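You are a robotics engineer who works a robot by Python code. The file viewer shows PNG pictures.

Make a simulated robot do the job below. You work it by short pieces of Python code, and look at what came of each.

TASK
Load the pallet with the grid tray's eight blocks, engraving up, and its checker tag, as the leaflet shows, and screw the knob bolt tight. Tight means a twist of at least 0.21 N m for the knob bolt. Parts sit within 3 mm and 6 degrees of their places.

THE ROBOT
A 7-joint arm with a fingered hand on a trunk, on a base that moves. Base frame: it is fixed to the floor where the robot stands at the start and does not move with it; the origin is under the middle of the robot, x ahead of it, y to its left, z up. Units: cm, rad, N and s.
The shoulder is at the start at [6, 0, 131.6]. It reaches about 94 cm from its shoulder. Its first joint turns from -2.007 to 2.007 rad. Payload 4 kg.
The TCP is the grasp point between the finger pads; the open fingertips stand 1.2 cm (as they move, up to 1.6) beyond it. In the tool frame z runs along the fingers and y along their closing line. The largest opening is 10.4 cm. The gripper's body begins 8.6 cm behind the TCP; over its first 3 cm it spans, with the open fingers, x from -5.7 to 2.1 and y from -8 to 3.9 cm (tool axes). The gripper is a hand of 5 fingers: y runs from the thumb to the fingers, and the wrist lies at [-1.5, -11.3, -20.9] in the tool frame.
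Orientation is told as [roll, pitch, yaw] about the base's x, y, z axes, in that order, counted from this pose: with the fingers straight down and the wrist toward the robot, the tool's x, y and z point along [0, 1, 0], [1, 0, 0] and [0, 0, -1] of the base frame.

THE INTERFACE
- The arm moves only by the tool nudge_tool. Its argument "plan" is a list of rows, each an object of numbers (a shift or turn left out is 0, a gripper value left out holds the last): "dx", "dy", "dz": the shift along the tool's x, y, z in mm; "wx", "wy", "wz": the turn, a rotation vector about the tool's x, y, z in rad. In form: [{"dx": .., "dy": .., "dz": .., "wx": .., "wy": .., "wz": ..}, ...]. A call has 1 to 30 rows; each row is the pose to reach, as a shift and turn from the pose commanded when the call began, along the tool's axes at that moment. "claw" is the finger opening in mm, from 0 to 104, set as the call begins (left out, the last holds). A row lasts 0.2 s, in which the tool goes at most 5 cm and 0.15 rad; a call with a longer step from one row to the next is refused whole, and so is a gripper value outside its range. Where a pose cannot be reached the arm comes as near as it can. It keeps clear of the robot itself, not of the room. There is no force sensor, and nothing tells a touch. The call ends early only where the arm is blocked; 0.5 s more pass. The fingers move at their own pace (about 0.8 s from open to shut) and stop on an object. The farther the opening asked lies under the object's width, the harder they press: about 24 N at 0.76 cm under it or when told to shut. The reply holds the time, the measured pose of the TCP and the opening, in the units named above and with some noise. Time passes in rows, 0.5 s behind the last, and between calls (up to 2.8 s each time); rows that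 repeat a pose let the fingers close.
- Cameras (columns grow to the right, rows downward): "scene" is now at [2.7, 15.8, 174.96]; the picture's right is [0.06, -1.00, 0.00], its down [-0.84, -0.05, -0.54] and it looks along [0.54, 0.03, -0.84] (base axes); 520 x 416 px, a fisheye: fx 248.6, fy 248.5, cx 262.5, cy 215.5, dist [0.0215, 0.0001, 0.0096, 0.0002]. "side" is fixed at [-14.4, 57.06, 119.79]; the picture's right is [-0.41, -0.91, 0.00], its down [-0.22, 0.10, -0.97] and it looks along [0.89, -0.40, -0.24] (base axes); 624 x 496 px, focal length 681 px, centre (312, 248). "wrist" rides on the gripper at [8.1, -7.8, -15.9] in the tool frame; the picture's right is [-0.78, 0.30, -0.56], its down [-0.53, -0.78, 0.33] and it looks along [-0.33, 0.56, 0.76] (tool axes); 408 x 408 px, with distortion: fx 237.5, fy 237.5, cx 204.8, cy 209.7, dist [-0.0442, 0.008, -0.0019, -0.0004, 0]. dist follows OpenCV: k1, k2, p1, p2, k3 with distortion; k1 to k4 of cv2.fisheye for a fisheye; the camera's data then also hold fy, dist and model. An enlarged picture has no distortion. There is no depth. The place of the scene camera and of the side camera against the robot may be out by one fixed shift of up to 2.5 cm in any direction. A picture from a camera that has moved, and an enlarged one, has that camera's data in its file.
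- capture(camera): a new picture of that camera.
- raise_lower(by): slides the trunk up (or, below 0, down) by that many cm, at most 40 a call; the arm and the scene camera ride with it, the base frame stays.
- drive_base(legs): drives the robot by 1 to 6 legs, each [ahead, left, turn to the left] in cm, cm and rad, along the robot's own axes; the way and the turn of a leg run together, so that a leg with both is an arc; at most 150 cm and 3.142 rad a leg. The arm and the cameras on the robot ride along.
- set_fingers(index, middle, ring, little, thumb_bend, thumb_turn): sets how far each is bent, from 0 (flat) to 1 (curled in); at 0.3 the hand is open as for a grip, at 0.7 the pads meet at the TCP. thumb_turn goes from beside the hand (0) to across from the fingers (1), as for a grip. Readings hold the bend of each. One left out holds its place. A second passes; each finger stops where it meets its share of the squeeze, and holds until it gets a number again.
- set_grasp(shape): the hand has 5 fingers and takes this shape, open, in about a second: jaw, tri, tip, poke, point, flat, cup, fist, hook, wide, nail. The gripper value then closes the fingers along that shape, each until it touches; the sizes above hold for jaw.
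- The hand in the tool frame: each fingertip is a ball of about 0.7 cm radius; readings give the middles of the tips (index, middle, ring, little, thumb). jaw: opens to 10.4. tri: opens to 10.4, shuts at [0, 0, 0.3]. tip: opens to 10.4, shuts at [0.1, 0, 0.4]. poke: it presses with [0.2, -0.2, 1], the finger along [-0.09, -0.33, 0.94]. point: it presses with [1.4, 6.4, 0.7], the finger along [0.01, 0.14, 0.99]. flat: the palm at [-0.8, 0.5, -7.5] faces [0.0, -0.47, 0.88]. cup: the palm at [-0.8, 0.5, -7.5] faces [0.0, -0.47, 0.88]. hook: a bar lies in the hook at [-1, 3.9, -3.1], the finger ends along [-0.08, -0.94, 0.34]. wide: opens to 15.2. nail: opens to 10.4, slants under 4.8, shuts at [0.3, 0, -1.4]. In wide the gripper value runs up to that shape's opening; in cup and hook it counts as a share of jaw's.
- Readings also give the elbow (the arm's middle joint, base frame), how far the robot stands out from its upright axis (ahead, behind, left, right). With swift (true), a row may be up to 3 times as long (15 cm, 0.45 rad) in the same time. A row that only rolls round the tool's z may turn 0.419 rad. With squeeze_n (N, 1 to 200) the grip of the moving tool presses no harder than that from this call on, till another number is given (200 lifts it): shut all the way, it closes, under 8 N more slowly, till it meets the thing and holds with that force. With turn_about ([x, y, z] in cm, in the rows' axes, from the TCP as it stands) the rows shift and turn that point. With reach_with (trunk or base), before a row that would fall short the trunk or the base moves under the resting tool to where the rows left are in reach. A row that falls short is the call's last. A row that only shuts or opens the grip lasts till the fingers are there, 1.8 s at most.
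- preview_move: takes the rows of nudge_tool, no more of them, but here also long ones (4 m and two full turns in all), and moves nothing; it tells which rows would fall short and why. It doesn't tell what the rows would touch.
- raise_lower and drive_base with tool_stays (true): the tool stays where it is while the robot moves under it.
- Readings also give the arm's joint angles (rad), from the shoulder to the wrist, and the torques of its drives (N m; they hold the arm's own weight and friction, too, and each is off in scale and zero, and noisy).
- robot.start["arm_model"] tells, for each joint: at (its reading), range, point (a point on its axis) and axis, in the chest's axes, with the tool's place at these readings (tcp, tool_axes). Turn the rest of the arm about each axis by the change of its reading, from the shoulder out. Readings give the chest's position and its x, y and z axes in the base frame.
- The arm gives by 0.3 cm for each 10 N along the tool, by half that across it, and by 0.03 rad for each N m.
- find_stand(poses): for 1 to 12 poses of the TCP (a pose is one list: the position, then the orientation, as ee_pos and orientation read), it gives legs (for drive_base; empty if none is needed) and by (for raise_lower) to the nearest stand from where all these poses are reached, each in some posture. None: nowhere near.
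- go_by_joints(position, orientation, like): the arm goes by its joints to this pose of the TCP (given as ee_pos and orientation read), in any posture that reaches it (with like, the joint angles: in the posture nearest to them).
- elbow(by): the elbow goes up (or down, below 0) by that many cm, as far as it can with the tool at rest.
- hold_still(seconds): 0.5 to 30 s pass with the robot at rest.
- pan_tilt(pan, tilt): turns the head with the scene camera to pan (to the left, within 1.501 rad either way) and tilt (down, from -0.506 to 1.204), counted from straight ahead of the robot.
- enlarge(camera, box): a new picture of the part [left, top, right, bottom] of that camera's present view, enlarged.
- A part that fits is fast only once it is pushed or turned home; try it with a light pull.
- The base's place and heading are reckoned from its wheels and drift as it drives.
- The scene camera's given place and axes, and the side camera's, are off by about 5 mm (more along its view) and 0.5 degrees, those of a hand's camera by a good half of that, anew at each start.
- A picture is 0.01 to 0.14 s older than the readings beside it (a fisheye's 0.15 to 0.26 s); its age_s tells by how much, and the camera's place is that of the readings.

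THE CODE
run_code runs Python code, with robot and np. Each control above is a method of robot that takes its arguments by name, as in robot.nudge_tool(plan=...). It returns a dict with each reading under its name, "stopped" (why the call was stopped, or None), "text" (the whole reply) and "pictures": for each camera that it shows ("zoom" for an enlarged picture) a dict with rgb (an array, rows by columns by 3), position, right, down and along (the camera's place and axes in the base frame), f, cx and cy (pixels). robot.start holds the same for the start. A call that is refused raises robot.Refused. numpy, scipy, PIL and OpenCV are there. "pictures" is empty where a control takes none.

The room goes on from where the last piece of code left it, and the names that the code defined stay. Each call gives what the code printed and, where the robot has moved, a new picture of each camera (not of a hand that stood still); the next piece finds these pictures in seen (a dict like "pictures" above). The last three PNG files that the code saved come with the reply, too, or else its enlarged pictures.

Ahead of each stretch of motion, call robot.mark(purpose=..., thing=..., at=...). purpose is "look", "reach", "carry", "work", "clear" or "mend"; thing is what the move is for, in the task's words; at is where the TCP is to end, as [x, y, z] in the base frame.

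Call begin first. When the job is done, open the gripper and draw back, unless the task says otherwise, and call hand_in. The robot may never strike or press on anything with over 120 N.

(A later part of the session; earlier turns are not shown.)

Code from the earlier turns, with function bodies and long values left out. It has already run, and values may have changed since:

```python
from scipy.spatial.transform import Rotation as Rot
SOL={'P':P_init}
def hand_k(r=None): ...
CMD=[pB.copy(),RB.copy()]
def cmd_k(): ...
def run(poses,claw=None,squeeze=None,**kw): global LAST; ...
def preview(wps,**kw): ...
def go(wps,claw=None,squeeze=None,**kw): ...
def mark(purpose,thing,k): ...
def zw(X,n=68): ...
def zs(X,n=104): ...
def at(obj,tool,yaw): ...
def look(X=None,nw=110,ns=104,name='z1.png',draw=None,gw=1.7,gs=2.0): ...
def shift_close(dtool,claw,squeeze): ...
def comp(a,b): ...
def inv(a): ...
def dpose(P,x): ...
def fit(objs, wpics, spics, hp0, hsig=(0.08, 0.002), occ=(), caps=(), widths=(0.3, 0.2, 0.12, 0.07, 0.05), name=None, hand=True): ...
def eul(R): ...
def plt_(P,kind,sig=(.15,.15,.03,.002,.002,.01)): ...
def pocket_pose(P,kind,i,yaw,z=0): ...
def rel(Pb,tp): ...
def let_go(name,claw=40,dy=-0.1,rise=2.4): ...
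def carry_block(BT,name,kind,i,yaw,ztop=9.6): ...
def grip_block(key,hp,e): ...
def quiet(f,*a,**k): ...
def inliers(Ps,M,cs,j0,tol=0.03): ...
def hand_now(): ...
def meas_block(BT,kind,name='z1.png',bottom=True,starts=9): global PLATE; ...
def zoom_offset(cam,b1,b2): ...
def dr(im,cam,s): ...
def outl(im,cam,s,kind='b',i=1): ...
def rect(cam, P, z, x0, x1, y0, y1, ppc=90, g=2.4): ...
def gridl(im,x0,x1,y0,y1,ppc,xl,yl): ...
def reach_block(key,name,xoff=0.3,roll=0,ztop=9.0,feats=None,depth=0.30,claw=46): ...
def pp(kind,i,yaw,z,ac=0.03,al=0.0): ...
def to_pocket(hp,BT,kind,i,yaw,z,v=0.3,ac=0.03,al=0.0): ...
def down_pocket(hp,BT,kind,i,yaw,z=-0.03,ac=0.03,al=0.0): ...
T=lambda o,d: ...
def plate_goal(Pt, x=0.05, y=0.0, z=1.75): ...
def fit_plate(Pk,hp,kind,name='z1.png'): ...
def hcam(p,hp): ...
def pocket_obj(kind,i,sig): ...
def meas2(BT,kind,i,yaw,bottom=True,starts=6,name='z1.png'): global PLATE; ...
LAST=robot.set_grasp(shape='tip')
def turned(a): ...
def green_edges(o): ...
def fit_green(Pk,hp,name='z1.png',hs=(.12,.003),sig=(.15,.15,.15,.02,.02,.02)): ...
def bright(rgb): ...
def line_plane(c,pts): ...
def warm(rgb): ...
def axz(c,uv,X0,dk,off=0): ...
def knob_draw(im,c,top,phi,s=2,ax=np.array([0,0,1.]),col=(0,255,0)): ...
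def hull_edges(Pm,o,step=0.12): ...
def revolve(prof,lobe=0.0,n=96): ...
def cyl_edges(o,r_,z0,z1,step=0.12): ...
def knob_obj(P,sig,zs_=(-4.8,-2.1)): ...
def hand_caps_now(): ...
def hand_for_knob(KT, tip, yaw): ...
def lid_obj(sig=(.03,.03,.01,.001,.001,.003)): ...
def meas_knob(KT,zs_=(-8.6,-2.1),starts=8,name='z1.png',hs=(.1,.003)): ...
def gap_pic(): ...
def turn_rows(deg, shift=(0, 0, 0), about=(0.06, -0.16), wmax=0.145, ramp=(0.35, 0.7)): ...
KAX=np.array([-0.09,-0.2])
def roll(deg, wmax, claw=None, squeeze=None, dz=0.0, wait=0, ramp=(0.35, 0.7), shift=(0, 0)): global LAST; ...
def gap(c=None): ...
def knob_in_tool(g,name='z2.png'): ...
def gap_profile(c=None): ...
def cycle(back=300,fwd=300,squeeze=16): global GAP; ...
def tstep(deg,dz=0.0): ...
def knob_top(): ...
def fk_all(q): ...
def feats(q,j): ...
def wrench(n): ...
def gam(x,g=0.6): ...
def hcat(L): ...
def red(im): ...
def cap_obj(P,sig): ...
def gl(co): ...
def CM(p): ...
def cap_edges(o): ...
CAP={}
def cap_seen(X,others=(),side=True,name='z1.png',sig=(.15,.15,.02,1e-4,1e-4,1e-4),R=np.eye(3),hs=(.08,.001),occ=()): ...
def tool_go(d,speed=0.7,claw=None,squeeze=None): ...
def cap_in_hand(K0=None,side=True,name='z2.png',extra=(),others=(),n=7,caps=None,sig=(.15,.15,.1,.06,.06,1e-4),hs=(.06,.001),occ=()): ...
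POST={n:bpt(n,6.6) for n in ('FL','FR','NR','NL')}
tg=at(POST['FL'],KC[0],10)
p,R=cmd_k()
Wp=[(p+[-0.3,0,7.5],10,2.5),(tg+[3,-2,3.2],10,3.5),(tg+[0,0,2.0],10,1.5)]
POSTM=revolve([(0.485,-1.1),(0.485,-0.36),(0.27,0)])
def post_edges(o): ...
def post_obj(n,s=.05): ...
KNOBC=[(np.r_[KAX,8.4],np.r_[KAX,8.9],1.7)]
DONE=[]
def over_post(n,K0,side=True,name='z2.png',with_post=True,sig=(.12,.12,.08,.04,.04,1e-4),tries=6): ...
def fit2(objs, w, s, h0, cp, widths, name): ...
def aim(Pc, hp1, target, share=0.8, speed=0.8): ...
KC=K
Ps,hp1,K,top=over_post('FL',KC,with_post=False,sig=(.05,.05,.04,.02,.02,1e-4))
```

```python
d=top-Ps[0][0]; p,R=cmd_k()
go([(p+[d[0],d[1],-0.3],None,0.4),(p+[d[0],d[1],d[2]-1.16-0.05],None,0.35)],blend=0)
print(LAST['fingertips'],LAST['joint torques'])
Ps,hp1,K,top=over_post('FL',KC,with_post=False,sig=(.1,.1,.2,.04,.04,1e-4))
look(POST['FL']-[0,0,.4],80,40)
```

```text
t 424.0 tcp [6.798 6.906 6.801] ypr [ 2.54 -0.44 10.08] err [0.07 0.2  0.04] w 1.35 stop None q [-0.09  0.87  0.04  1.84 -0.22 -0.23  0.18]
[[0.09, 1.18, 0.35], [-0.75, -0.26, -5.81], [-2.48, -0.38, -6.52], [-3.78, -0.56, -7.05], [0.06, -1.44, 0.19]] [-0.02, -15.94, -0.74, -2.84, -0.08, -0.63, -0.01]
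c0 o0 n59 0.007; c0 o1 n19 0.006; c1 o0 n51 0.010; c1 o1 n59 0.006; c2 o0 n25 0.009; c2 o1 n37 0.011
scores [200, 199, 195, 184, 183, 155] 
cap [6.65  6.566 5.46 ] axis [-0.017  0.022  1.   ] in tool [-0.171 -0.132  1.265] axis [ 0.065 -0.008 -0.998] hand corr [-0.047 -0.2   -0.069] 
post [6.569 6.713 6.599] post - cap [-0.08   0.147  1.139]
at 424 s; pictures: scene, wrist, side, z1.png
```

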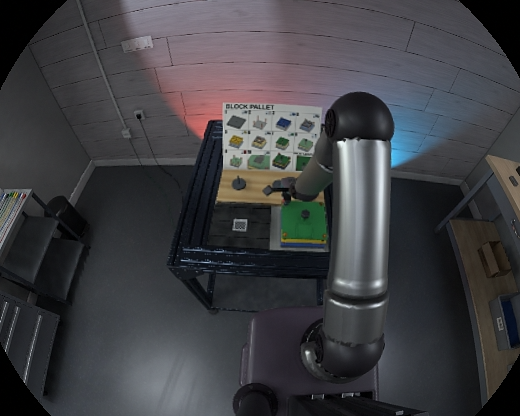

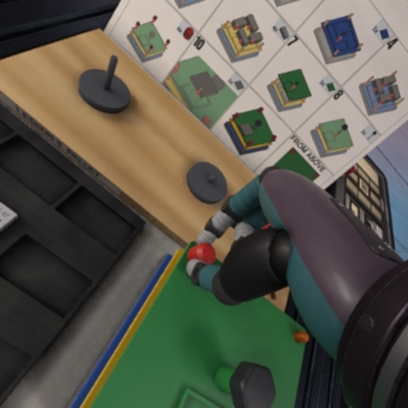

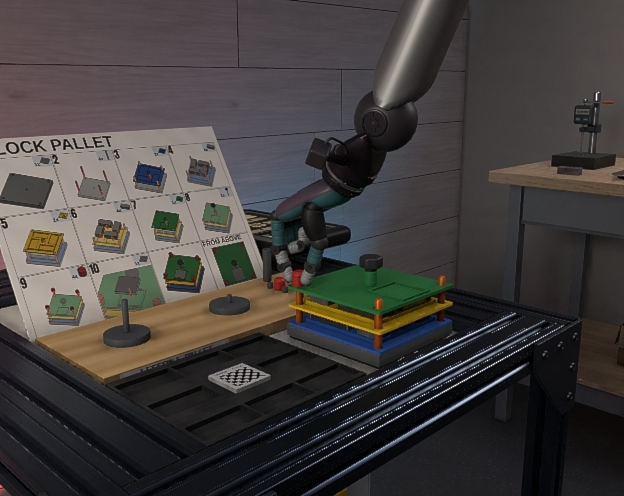

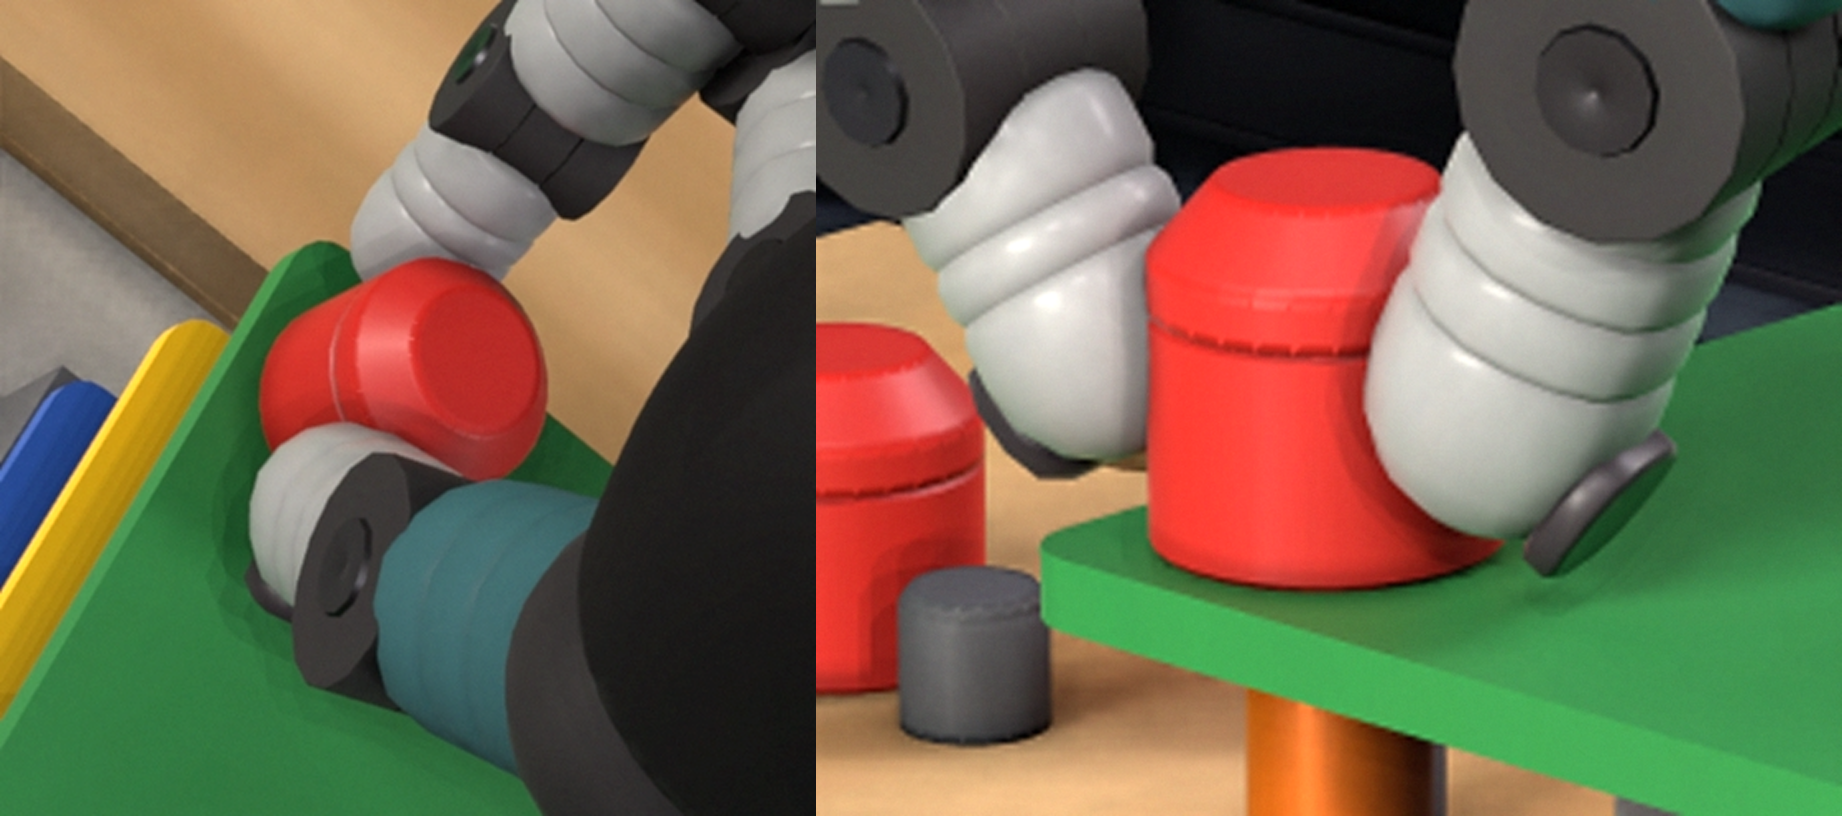

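```python
p,R=cmd_k(); go([(p+[0,0,-0.25],None,0.2)])
print(LAST['fingertips'],LAST['joint torques'])
look(POST['FL']-[0,0,.4],80,40)
```

```text
t 424.6 tcp [6.712 7.045 6.811] ypr [ 2.54 -0.55 10.08] err [-0.02  0.33  0.3 ] w 1.35 stop None q [-0.09  0.88  0.04  1.84 -0.22 -0.24  0.18]
[[0.09, 1.18, 0.35], [-0.75, -0.26, -5.81], [-2.48, -0.38, -6.52], [-3.78, -0.56, -7.05], [0.08, -1.59, 0.15]] [-0.03, -14.51, -1.45, -1.5, -0.02, -0.24, -0.04]
at 425 s; pictures: scene, wrist, side, z1.png
```

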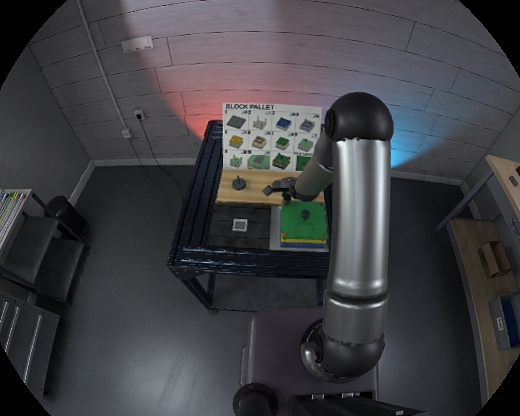

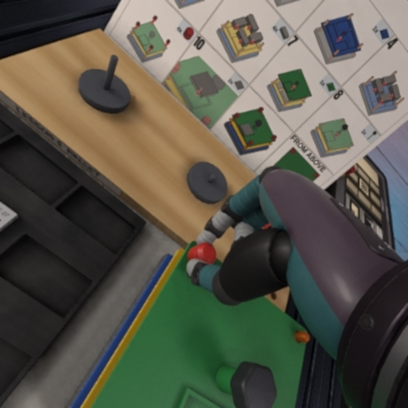

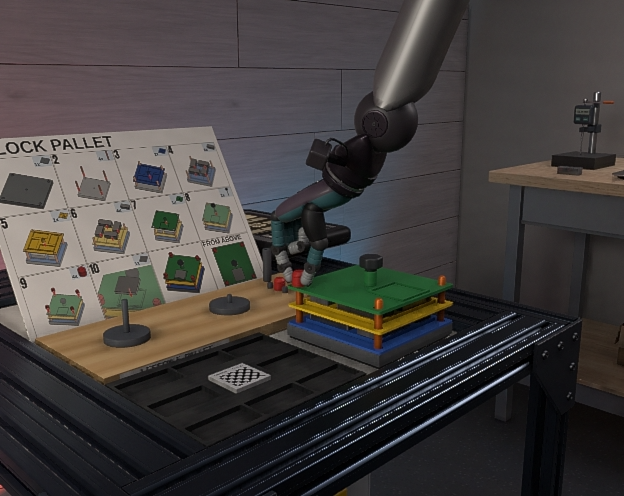

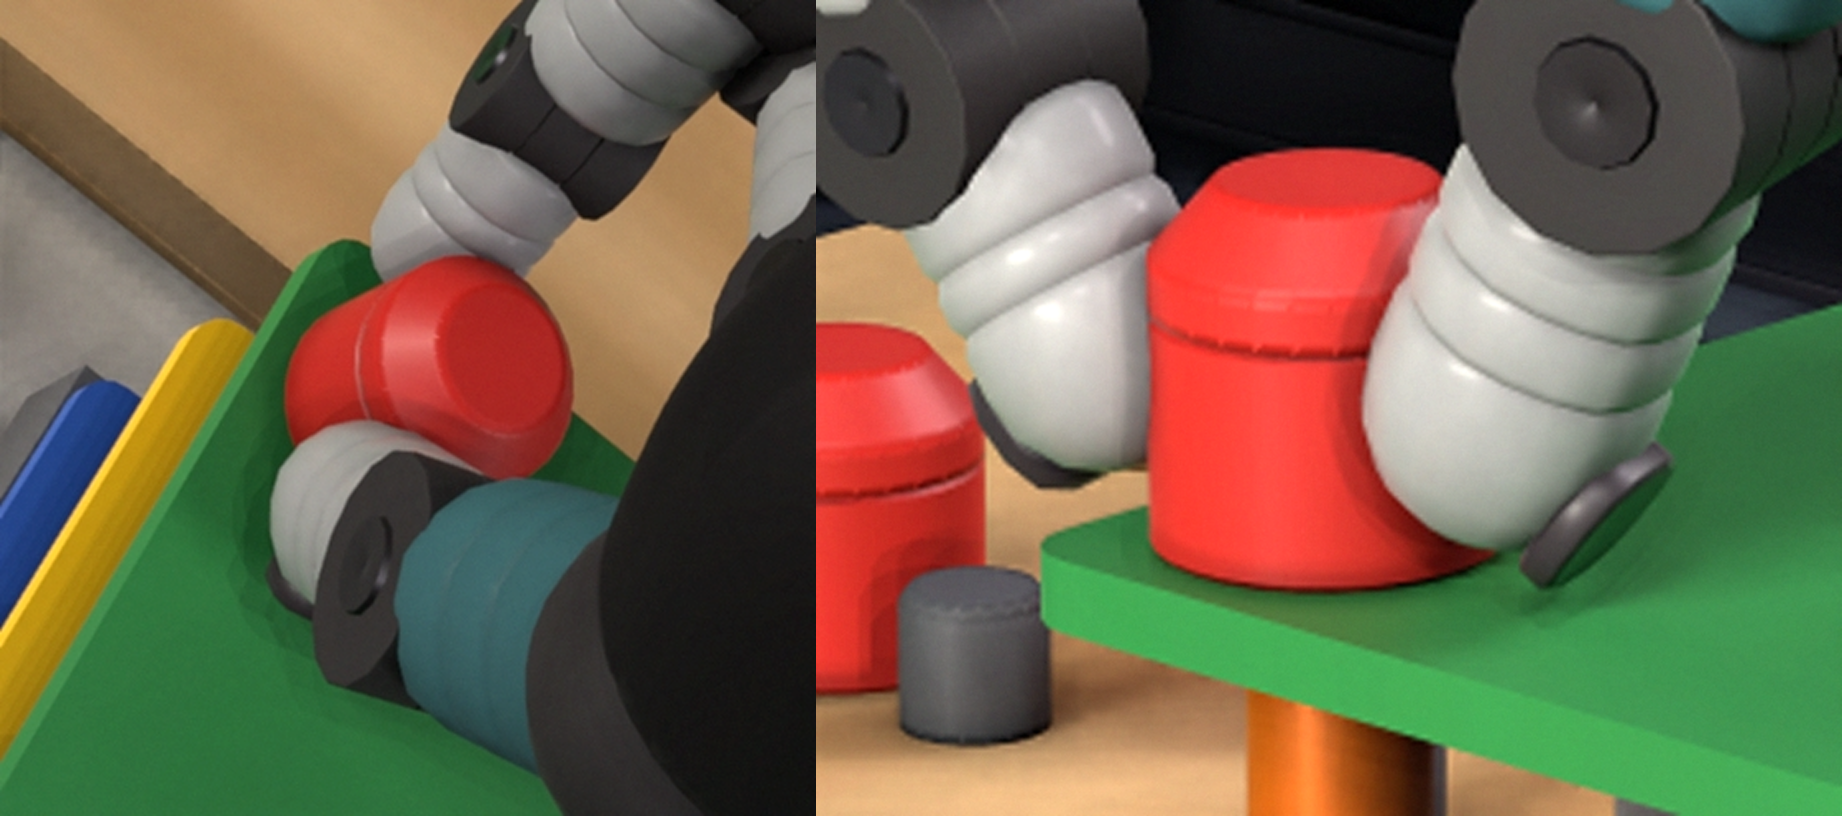

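```python
def cap_off(n,nxt,yaw,claw=32,via=None):
    DONE.append(n); p,R=cmd_k()
    mark('clear','red cap',p+[0,0,2.6]); pb,Rb=CMD[0].copy(),CMD[1].copy(); up_=SOL['Rk']@[0,0,1.]
    run([(pb,Rb),(pb+up_*0.2,Rb),(pb+up_*1.2,Rb),(pb+up_*2.8,Rb)],claw)
CT=np.array([0.05,-0.07,1.5])
cap_off('FL',None,None)
g2=at(CAP['c2'],CT,-80); mark('reach','red cap',g2)
p,R=cmd_k()
Wp=[(p+[1.5,-1,0.8],0,2.5),(g2+[-0.5,0.3,6.5],-80,3.0),(g2+[0,0,1.5],-80,1.8)]
preview(Wp,blend=1.2); go(Wp,blend=1.2)
P,hp1,K=cap_seen(CAP['c2'],[CAP['c3']],sig=(.03,.03,.02,1e-4,1e-4,1e-4),hs=(.12,.001))
look(CAP['c2']+[0,0,2],130,104,'z2.png')
```

```text
t 427.6 tcp [6.63  6.766 9.441] ypr [ 2.6  -0.32  9.85] err [-0.1   0.06  0.13] w 3.16 stop None q [-0.07  0.8   0.06  1.86 -0.23 -0.18  0.18]
15 rows every row is in reach
fingertips at the last pose, as now bent (base frame): [[85.0, 16.4, 88.8], [82.9, 18.2, 94.0], [81.4, 17.7, 94.8], [80.4, 17.2, 95.4], [82.6, 20.4, 88.9]]
t 431.1 tcp [21.043 -2.818  2.632] ypr [ -0.19   0.37 -79.82] err [ 0.07  0.14 -0.05] w 3.12 stop None q [-0.5   1.58 -1.03  0.76  0.48  1.05  1.51]
c0 o0 n100 0.006; c1 o0 n48 0.010
cap [21.003 -2.891 -0.33 ] axis [ 0. -0.  1.] in tool [0.137 0.137 3.08 ] hand corr [-0.171  0.016  0.121] [-0.01, 2.32, 0.49] [-0.11, -2.39, 0.28]
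at 431 s; pictures: scene, wrist, side, z1.png, z2.png
```

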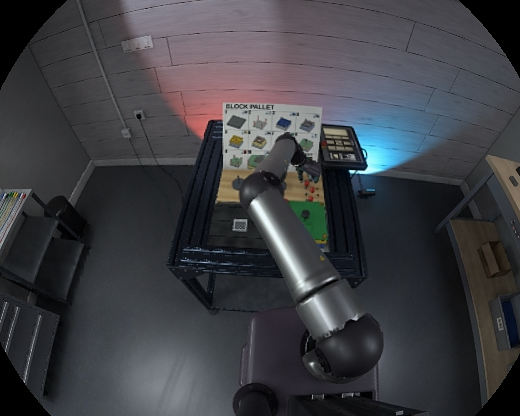

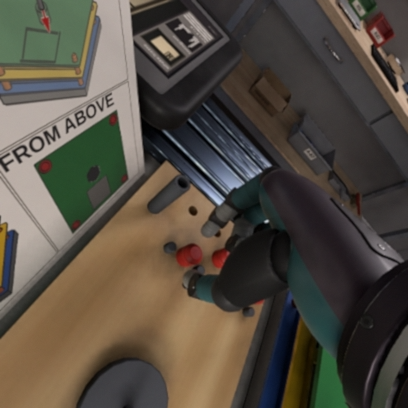

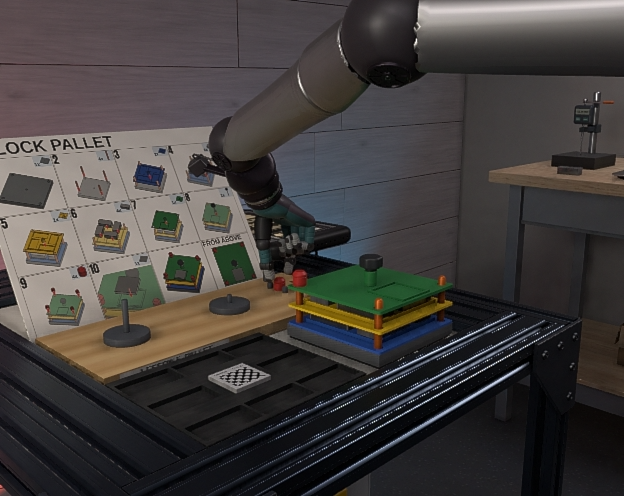

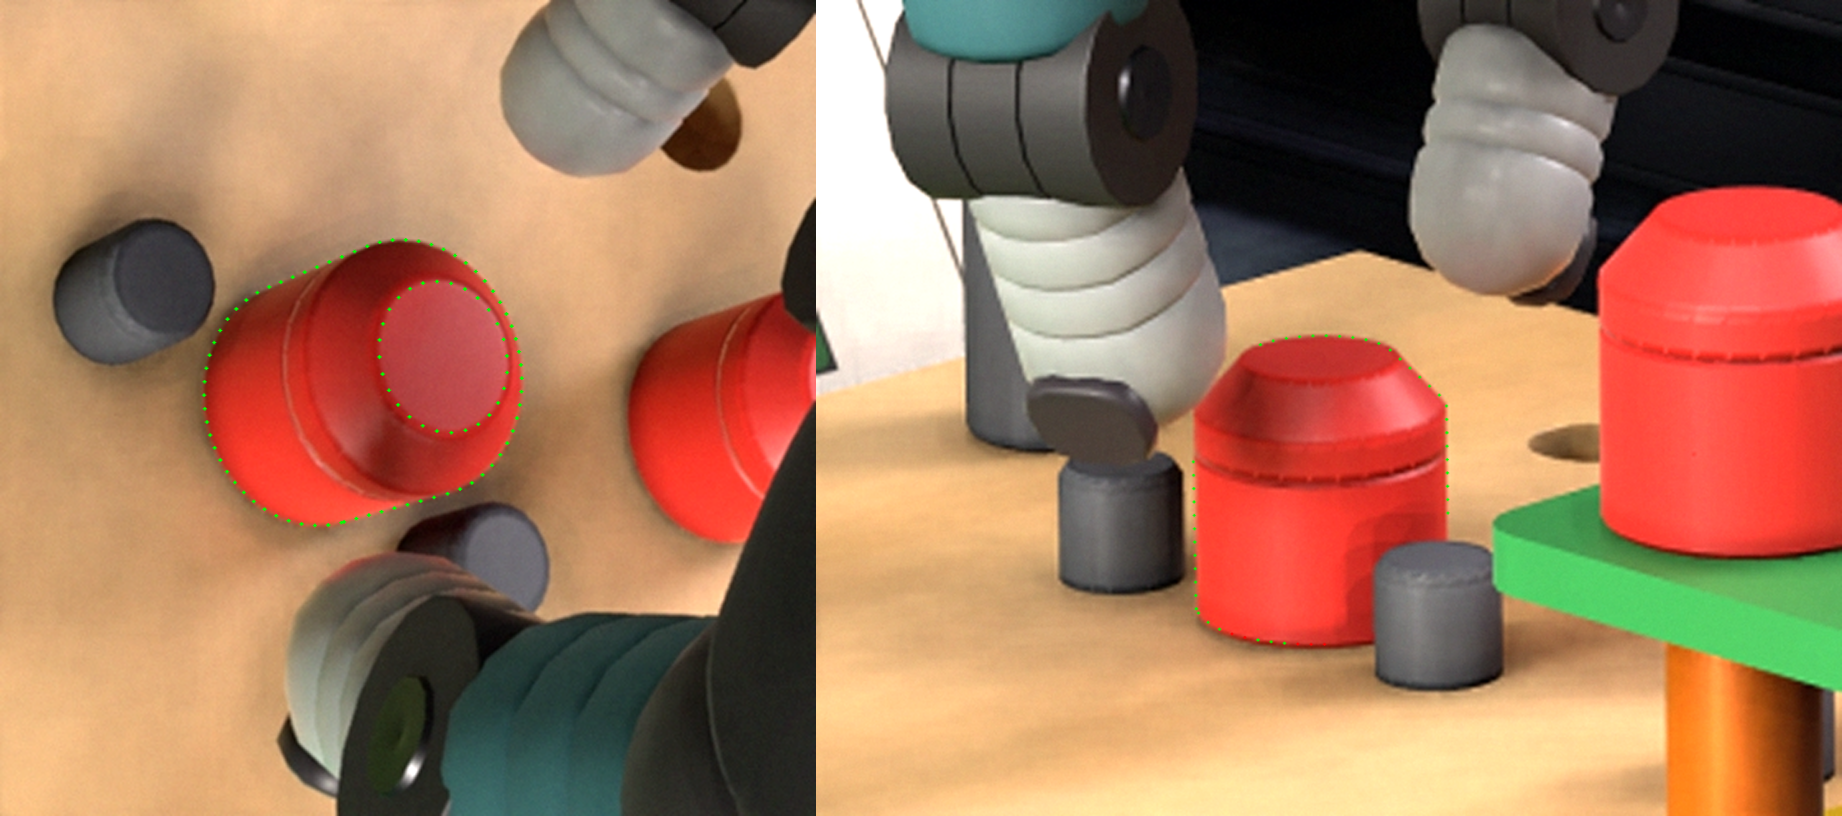

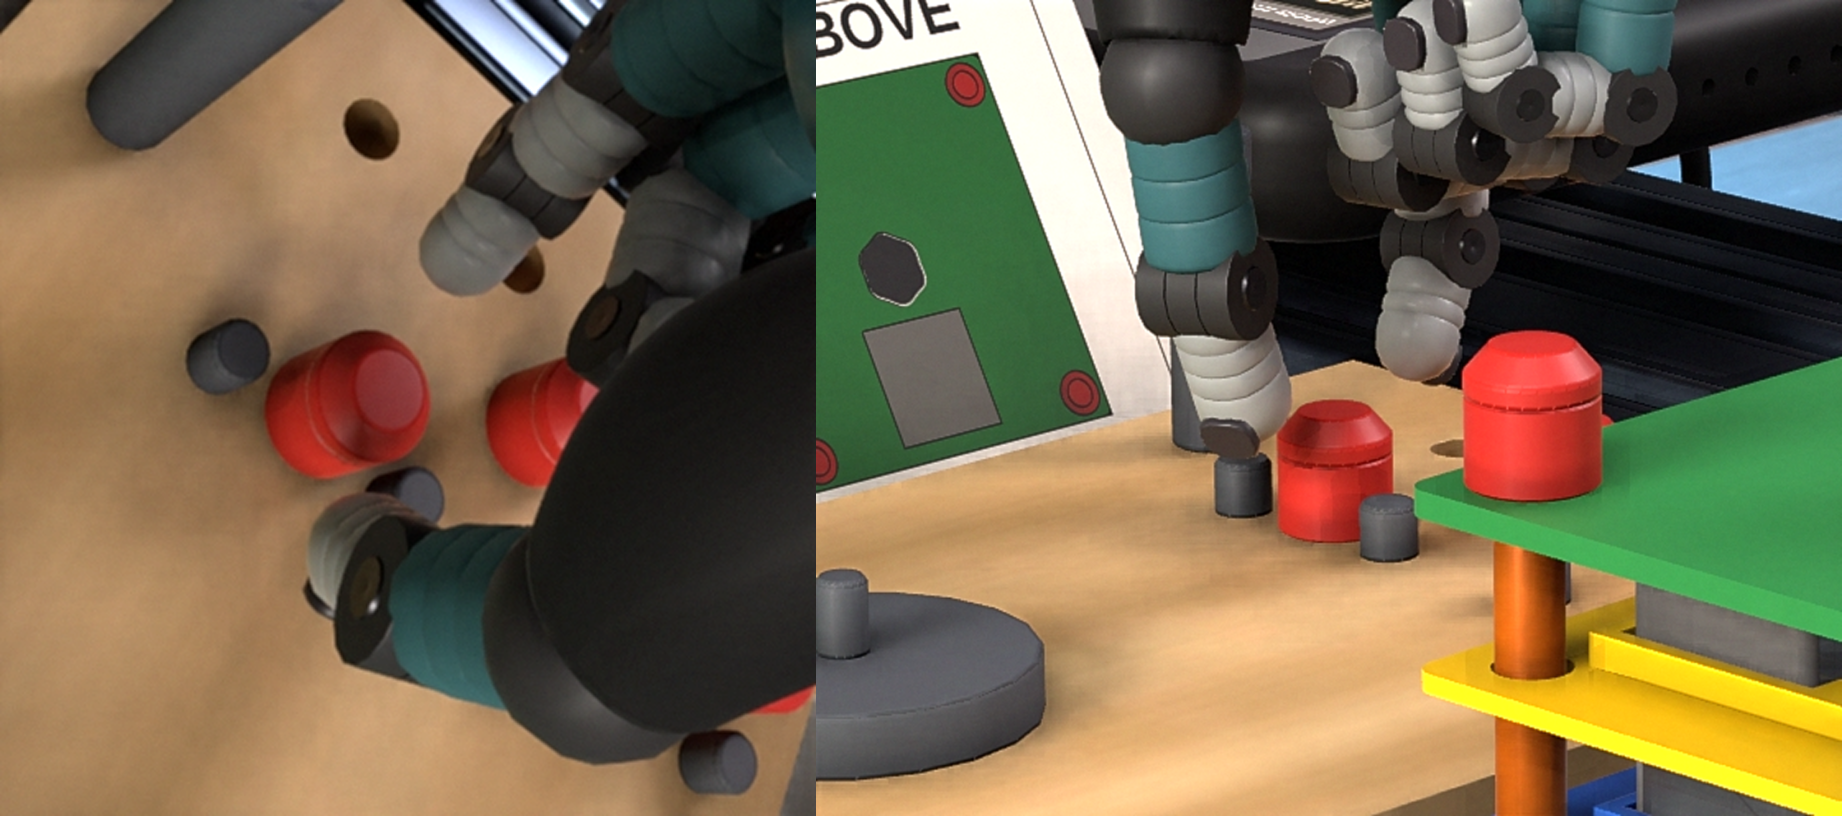

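```python
def take_cap(n,K,others,side=True,hs=(.12,.001),occ=()):
    tool_go(K[0]-CT)
    P,hp1,K=cap_seen(CAP[n],others,side=side,sig=(.03,.03,.02,1e-4,1e-4,1e-4),hs=hs,occ=occ)
    d=K[0]-CT; assert abs(d).max()<0.35
    d=np.where(abs(d)>0.08,d,0); r=shift_close(d,0,16); assert 1.1<r['width']<2.0
    return cap_in_hand(K0=(CT+[-.08,-.08,-.12],np.diag([1.,-1,-1])),others=others,side=side,hs=(.12,.001),n=10,occ=occ)
Ps,hp1,K=take_cap('c2',K,[CAP['c3']])
```

```text
t 432.1 tcp [21.048 -2.915  0.871] ypr [ -0.08   0.42 -79.76] err [-0.04  0.23 -0.23] w 3.12 stop None q [-0.48  1.61 -1.02  0.73  0.48  1.04  1.53]
c0 o0 n94 0.005; c1 o0 n33 0.006
cap [21.006 -2.887 -0.329] axis [ 0. -0.  1.] in tool [0.115 0.019 1.307] hand corr [-0.15   0.017  0.107] [-0.01, 2.32, 0.49] [-0.11, -2.39, 0.28]
t 433.1 tcp [21.094 -3.136  1.151] ypr [ -0.08   0.37 -79.76] err [-0.01  0.1  -0.14] w 1.34 stop None q [-0.48  1.61 -1.02  0.74  0.48  1.04  1.52]
[[0.15, 1.2, 0.43], [-0.84, -0.42, -4.8], [-2.53, -0.68, -5.71], [-3.59, -0.77, -6.29], [0.02, -1.66, 0.3]]
c0 o0 n70 0.005; c1 o0 n30 0.006
scores [79, 78, 78, 78, 54, 52, 51, 49, 47, 34] cap [21.186 -3.005 -0.342] axis [0.006 0.003 1.   ] in tool [ 0.232 -0.081  1.533] axis [ 0.   -0.01 -1.  ] hand corr [-0.112 -0.     0.04 ]
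at 433 s; pictures: scene, wrist, side, z1.png, z2.png
```

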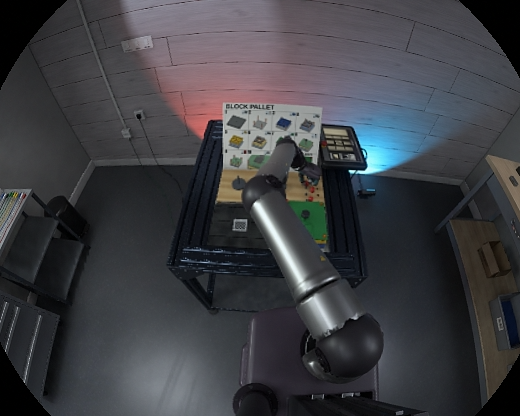

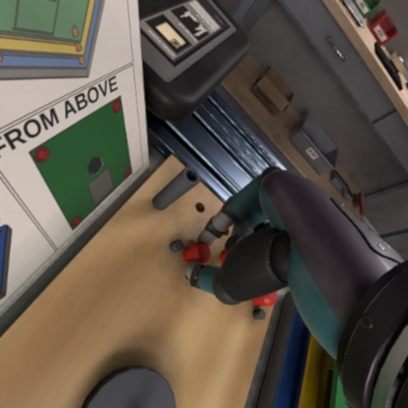

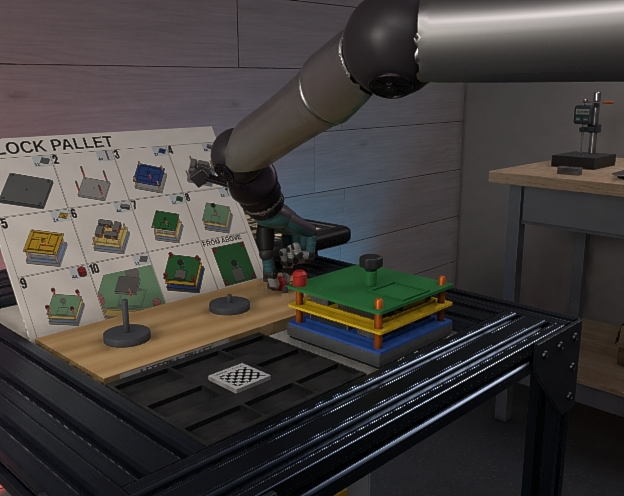

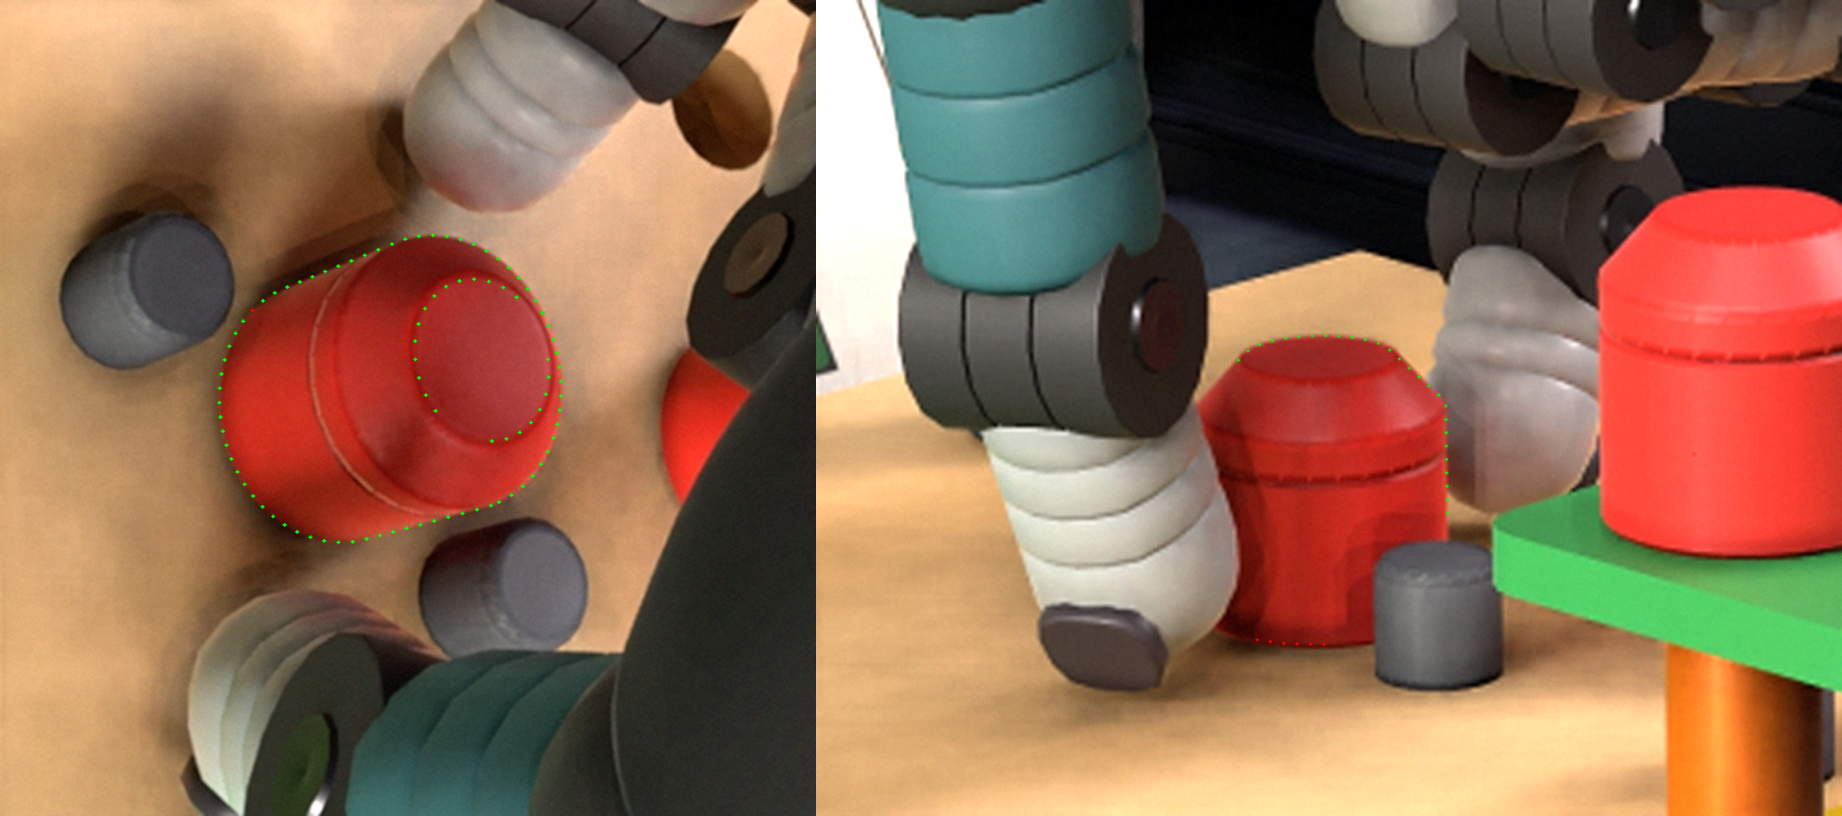

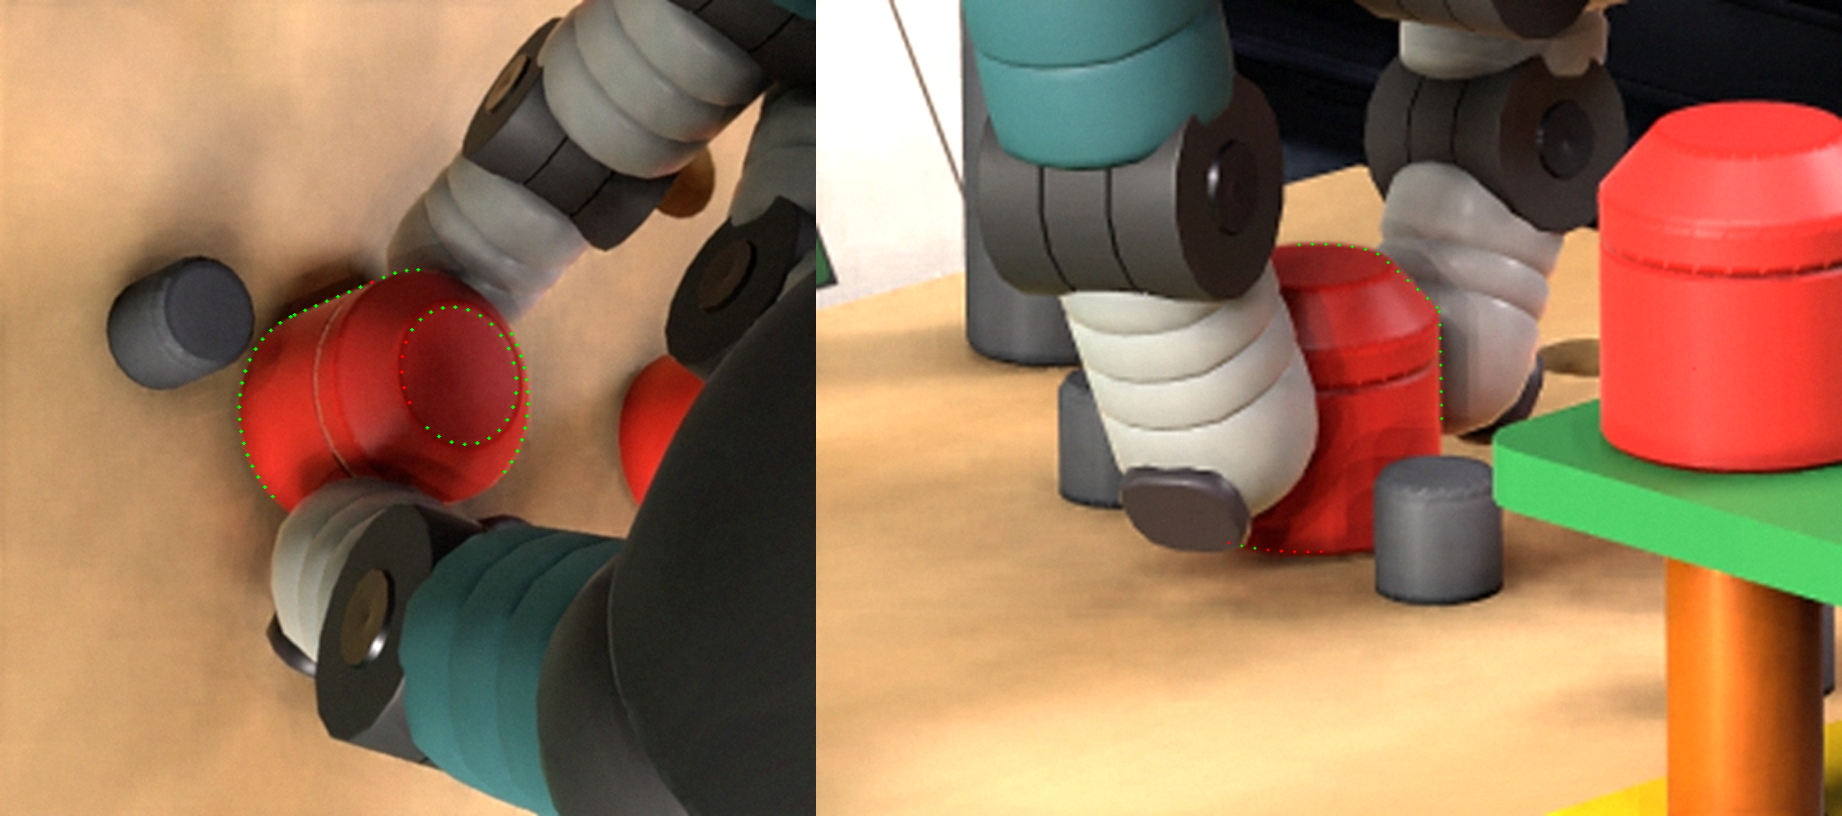

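```python
def carry_cap(n,K,yaw,vias,side=True):
    tg=at(POST[n],K[0],yaw); mark('carry','red cap',tg-[0,0,1.16]); p,R=cmd_k()
    Wp=[(p+[0,0,2.2],None,1.2)]+list(vias)+[(tg+[0,0,2.0],yaw,1.6)]
    preview(Wp,blend=1.5); go(Wp,blend=1.5)
    return over_post(n,(K[0],np.diag([1.,-1,-1])),side=side,sig=(.15,.15,.12,.05,.05,1e-4),tries=8)
KC=K
Ps,hp1,K,top=carry_cap('NL',KC,-35,[((19.5,-2,9.5),-72,3.0),((8,3,12.0),-50,4.0),((-4,6.2,11.8),-35,3.5)])
look(POST['NL']+[0,0,1.2],90,56)
```

```text
15 rows every row is in reach
fingertips at the last pose, as now bent (base frame): [[55.5, 16.9, 96.3], [53.7, 16.3, 101.5], [53.1, 14.8, 102.3], [52.7, 13.8, 103.0], [52.8, 17.5, 96.4]]
t 436.6 tcp [-7.074  6.412 10.106] ypr [  0.23   0.32 -34.84] err [-0.    0.09 -0.03] w 1.34 stop None q [-1.2   0.9  -0.84  2.2   0.37  0.03  0.91]
c0 o0 n67 0.006; c0 o1 n40 0.007; c0 o2 n24 0.018; c1 o0 n63 0.011; c1 o1 n51 0.015; c1 o2 n24 0.018; c2 o0 n35 0.005; c2 o1 n99 0.007; c2 o2 n33 0.013
scores [334, 332, 323, 322, 288, 271, 263, 263] 
cap [-6.88   6.735  8.814] axis [ 0.011 -0.018  1.   ] in tool [ 0.472 -0.071  1.401] axis [-0.009  0.013 -1.   ] hand corr [-0.011 -0.109  0.109] 
post [-6.98   6.525  6.601] post - cap [-0.1   -0.209 -2.212]
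at 437 s; pictures: scene, wrist, side, z1.png
```

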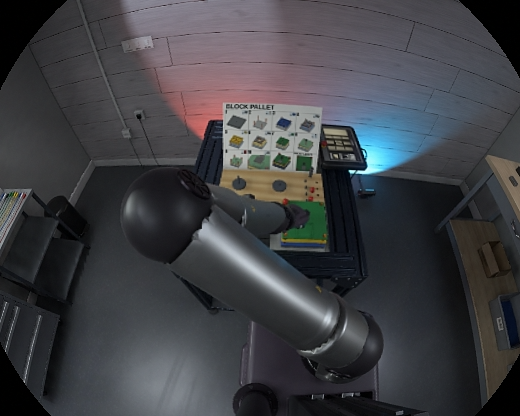

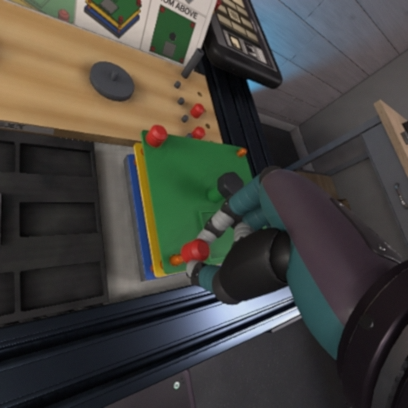

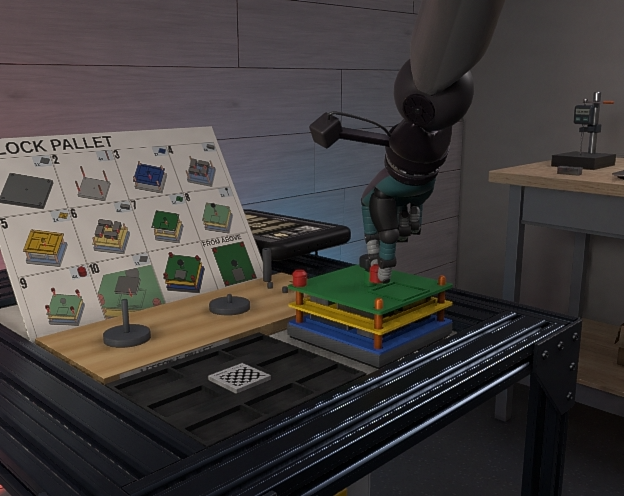

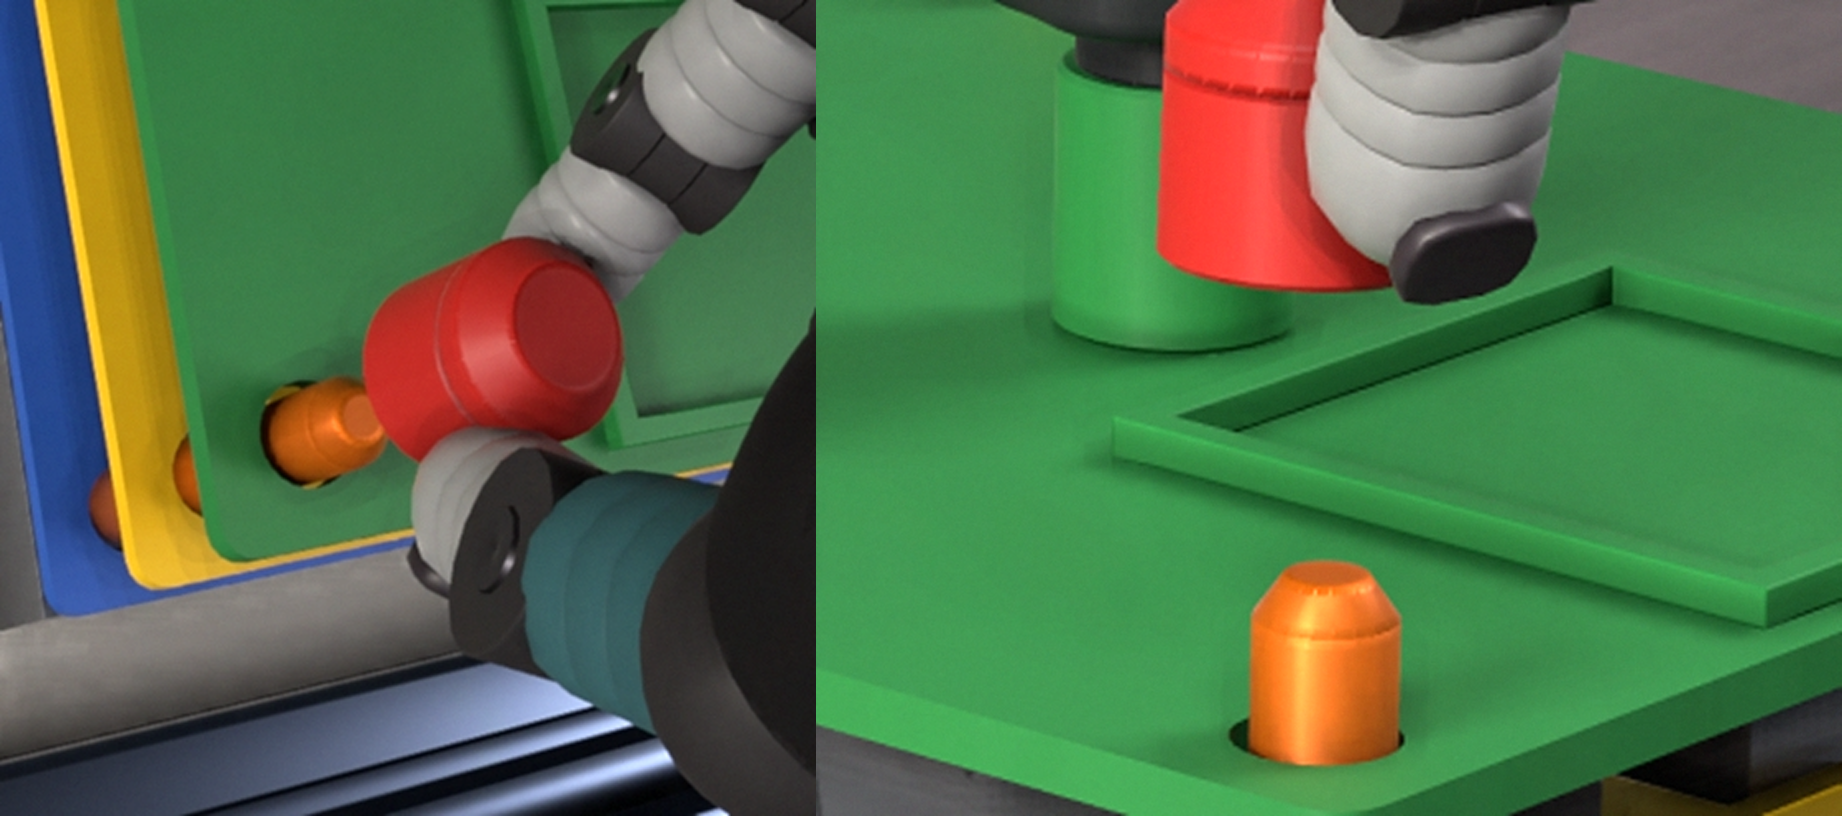

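```python
POST['NL']=top.copy(); KC=K
Ps,hp1,K,top=over_post('NL',KC,sig=(.12,.12,.05,.02,.02,1e-4),tries=4)
assert K[0][0]<0.8
aim(Ps[0],hp1,top+[0,0,0.12],share=0.5,speed=1.2)
Ps,hp1,K,top=over_post('NL',K,with_post=False,sig=(.12,.08,.04,.02,.02,1e-4),tries=6)
d=top-Ps[0][0]; p,R=cmd_k()
if np.hypot(*d[:2])<0.22 and d[2]<0.1:
    go([(p+[d[0],d[1],-0.15],None,0.5),(p+[d[0],d[1],d[2]-1.16],None,0.5)],blend=0)
    print(LAST['fingertips'],LAST['joint torques'])
    Ps,hp1,K,top=over_post('NL',K,with_post=False,sig=(.15,.1,.15,.04,.04,1e-4))
look(POST['NL']-[0,0,.3],80,48)
```

```text
c0 o0 n66 0.008; c0 o1 n49 0.006; c0 o2 n24 0.010; c1 o0 n62 0.011; c1 o1 n51 0.016; c1 o2 n24 0.013; c2 o0 n35 0.005; c2 o1 n98 0.005; c2 o2 n33 0.014
scores [322, 322, 322, 284] 
cap [-6.874  6.728  8.805] axis [ 0.012 -0.02   1.   ] in tool [ 0.47  -0.071  1.408] axis [-0.01   0.015 -1.   ] hand corr [-0.003 -0.115  0.106] 
post [-6.966  6.511  6.602] post - cap [-0.092 -0.217 -2.203]
t 437.6 tcp [-7.11   6.234  8.116] ypr [ -0.06  -0.14 -34.9 ] err [0.06 0.11 0.06] w 1.34 stop None q [-1.17  0.96 -0.79  2.18  0.39 -0.02  0.92]
c0 o0 n67 0.009; c0 o1 n31 0.006; c1 o0 n60 0.010; c1 o1 n34 0.014; c2 o0 n39 0.007; c2 o1 n49 0.010
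scores [224, 222, 222, 221, 219, 215] 
cap [-6.925  6.68   6.725] axis [ 0.011 -0.02   1.   ] in tool [ 0.478 -0.082  1.413] axis [-0.016  0.022 -1.   ] hand corr [-0.019  0.015  0.025] 
post [-6.98   6.525  6.601] post - cap [-0.055 -0.155 -0.124]
t 438.6 tcp [-7.318  6.109  6.766] ypr [ -0.06  -0.14 -34.9 ] err [-0.09  0.14 -0.  ] w 1.34 stop None q [-1.15  0.99 -0.75  2.18  0.4  -0.06  0.93]
[[0.15, 1.2, 0.43], [-0.97, -0.22, -5.9], [-2.5, -0.4, -6.58], [-3.73, -0.57, -7.04], [0.04, -1.43, 0.32]] [0.27, -12.79, -4.84, 0.25, -0.08, -0.43, 0.05]
c0 o0 n70 0.007; c0 o1 n26 0.003; c1 o0 n63 0.012; c1 o1 n50 0.012; c2 o0 n39 0.007; c2 o1 n39 0.005
scores [224, 221, 220, 219, 219, 182] 
cap [-7.016  6.509  5.494] axis [ 0.011 -0.002  1.   ] in tool [ 0.499 -0.078  1.354] axis [-0.     0.014 -1.   ] hand corr [ 0.079 -0.045  0.085] 
post [-6.98   6.525  6.601] post - cap [0.036 0.016 1.107]
at 439 s; pictures: scene, wrist, side, z1.png
```

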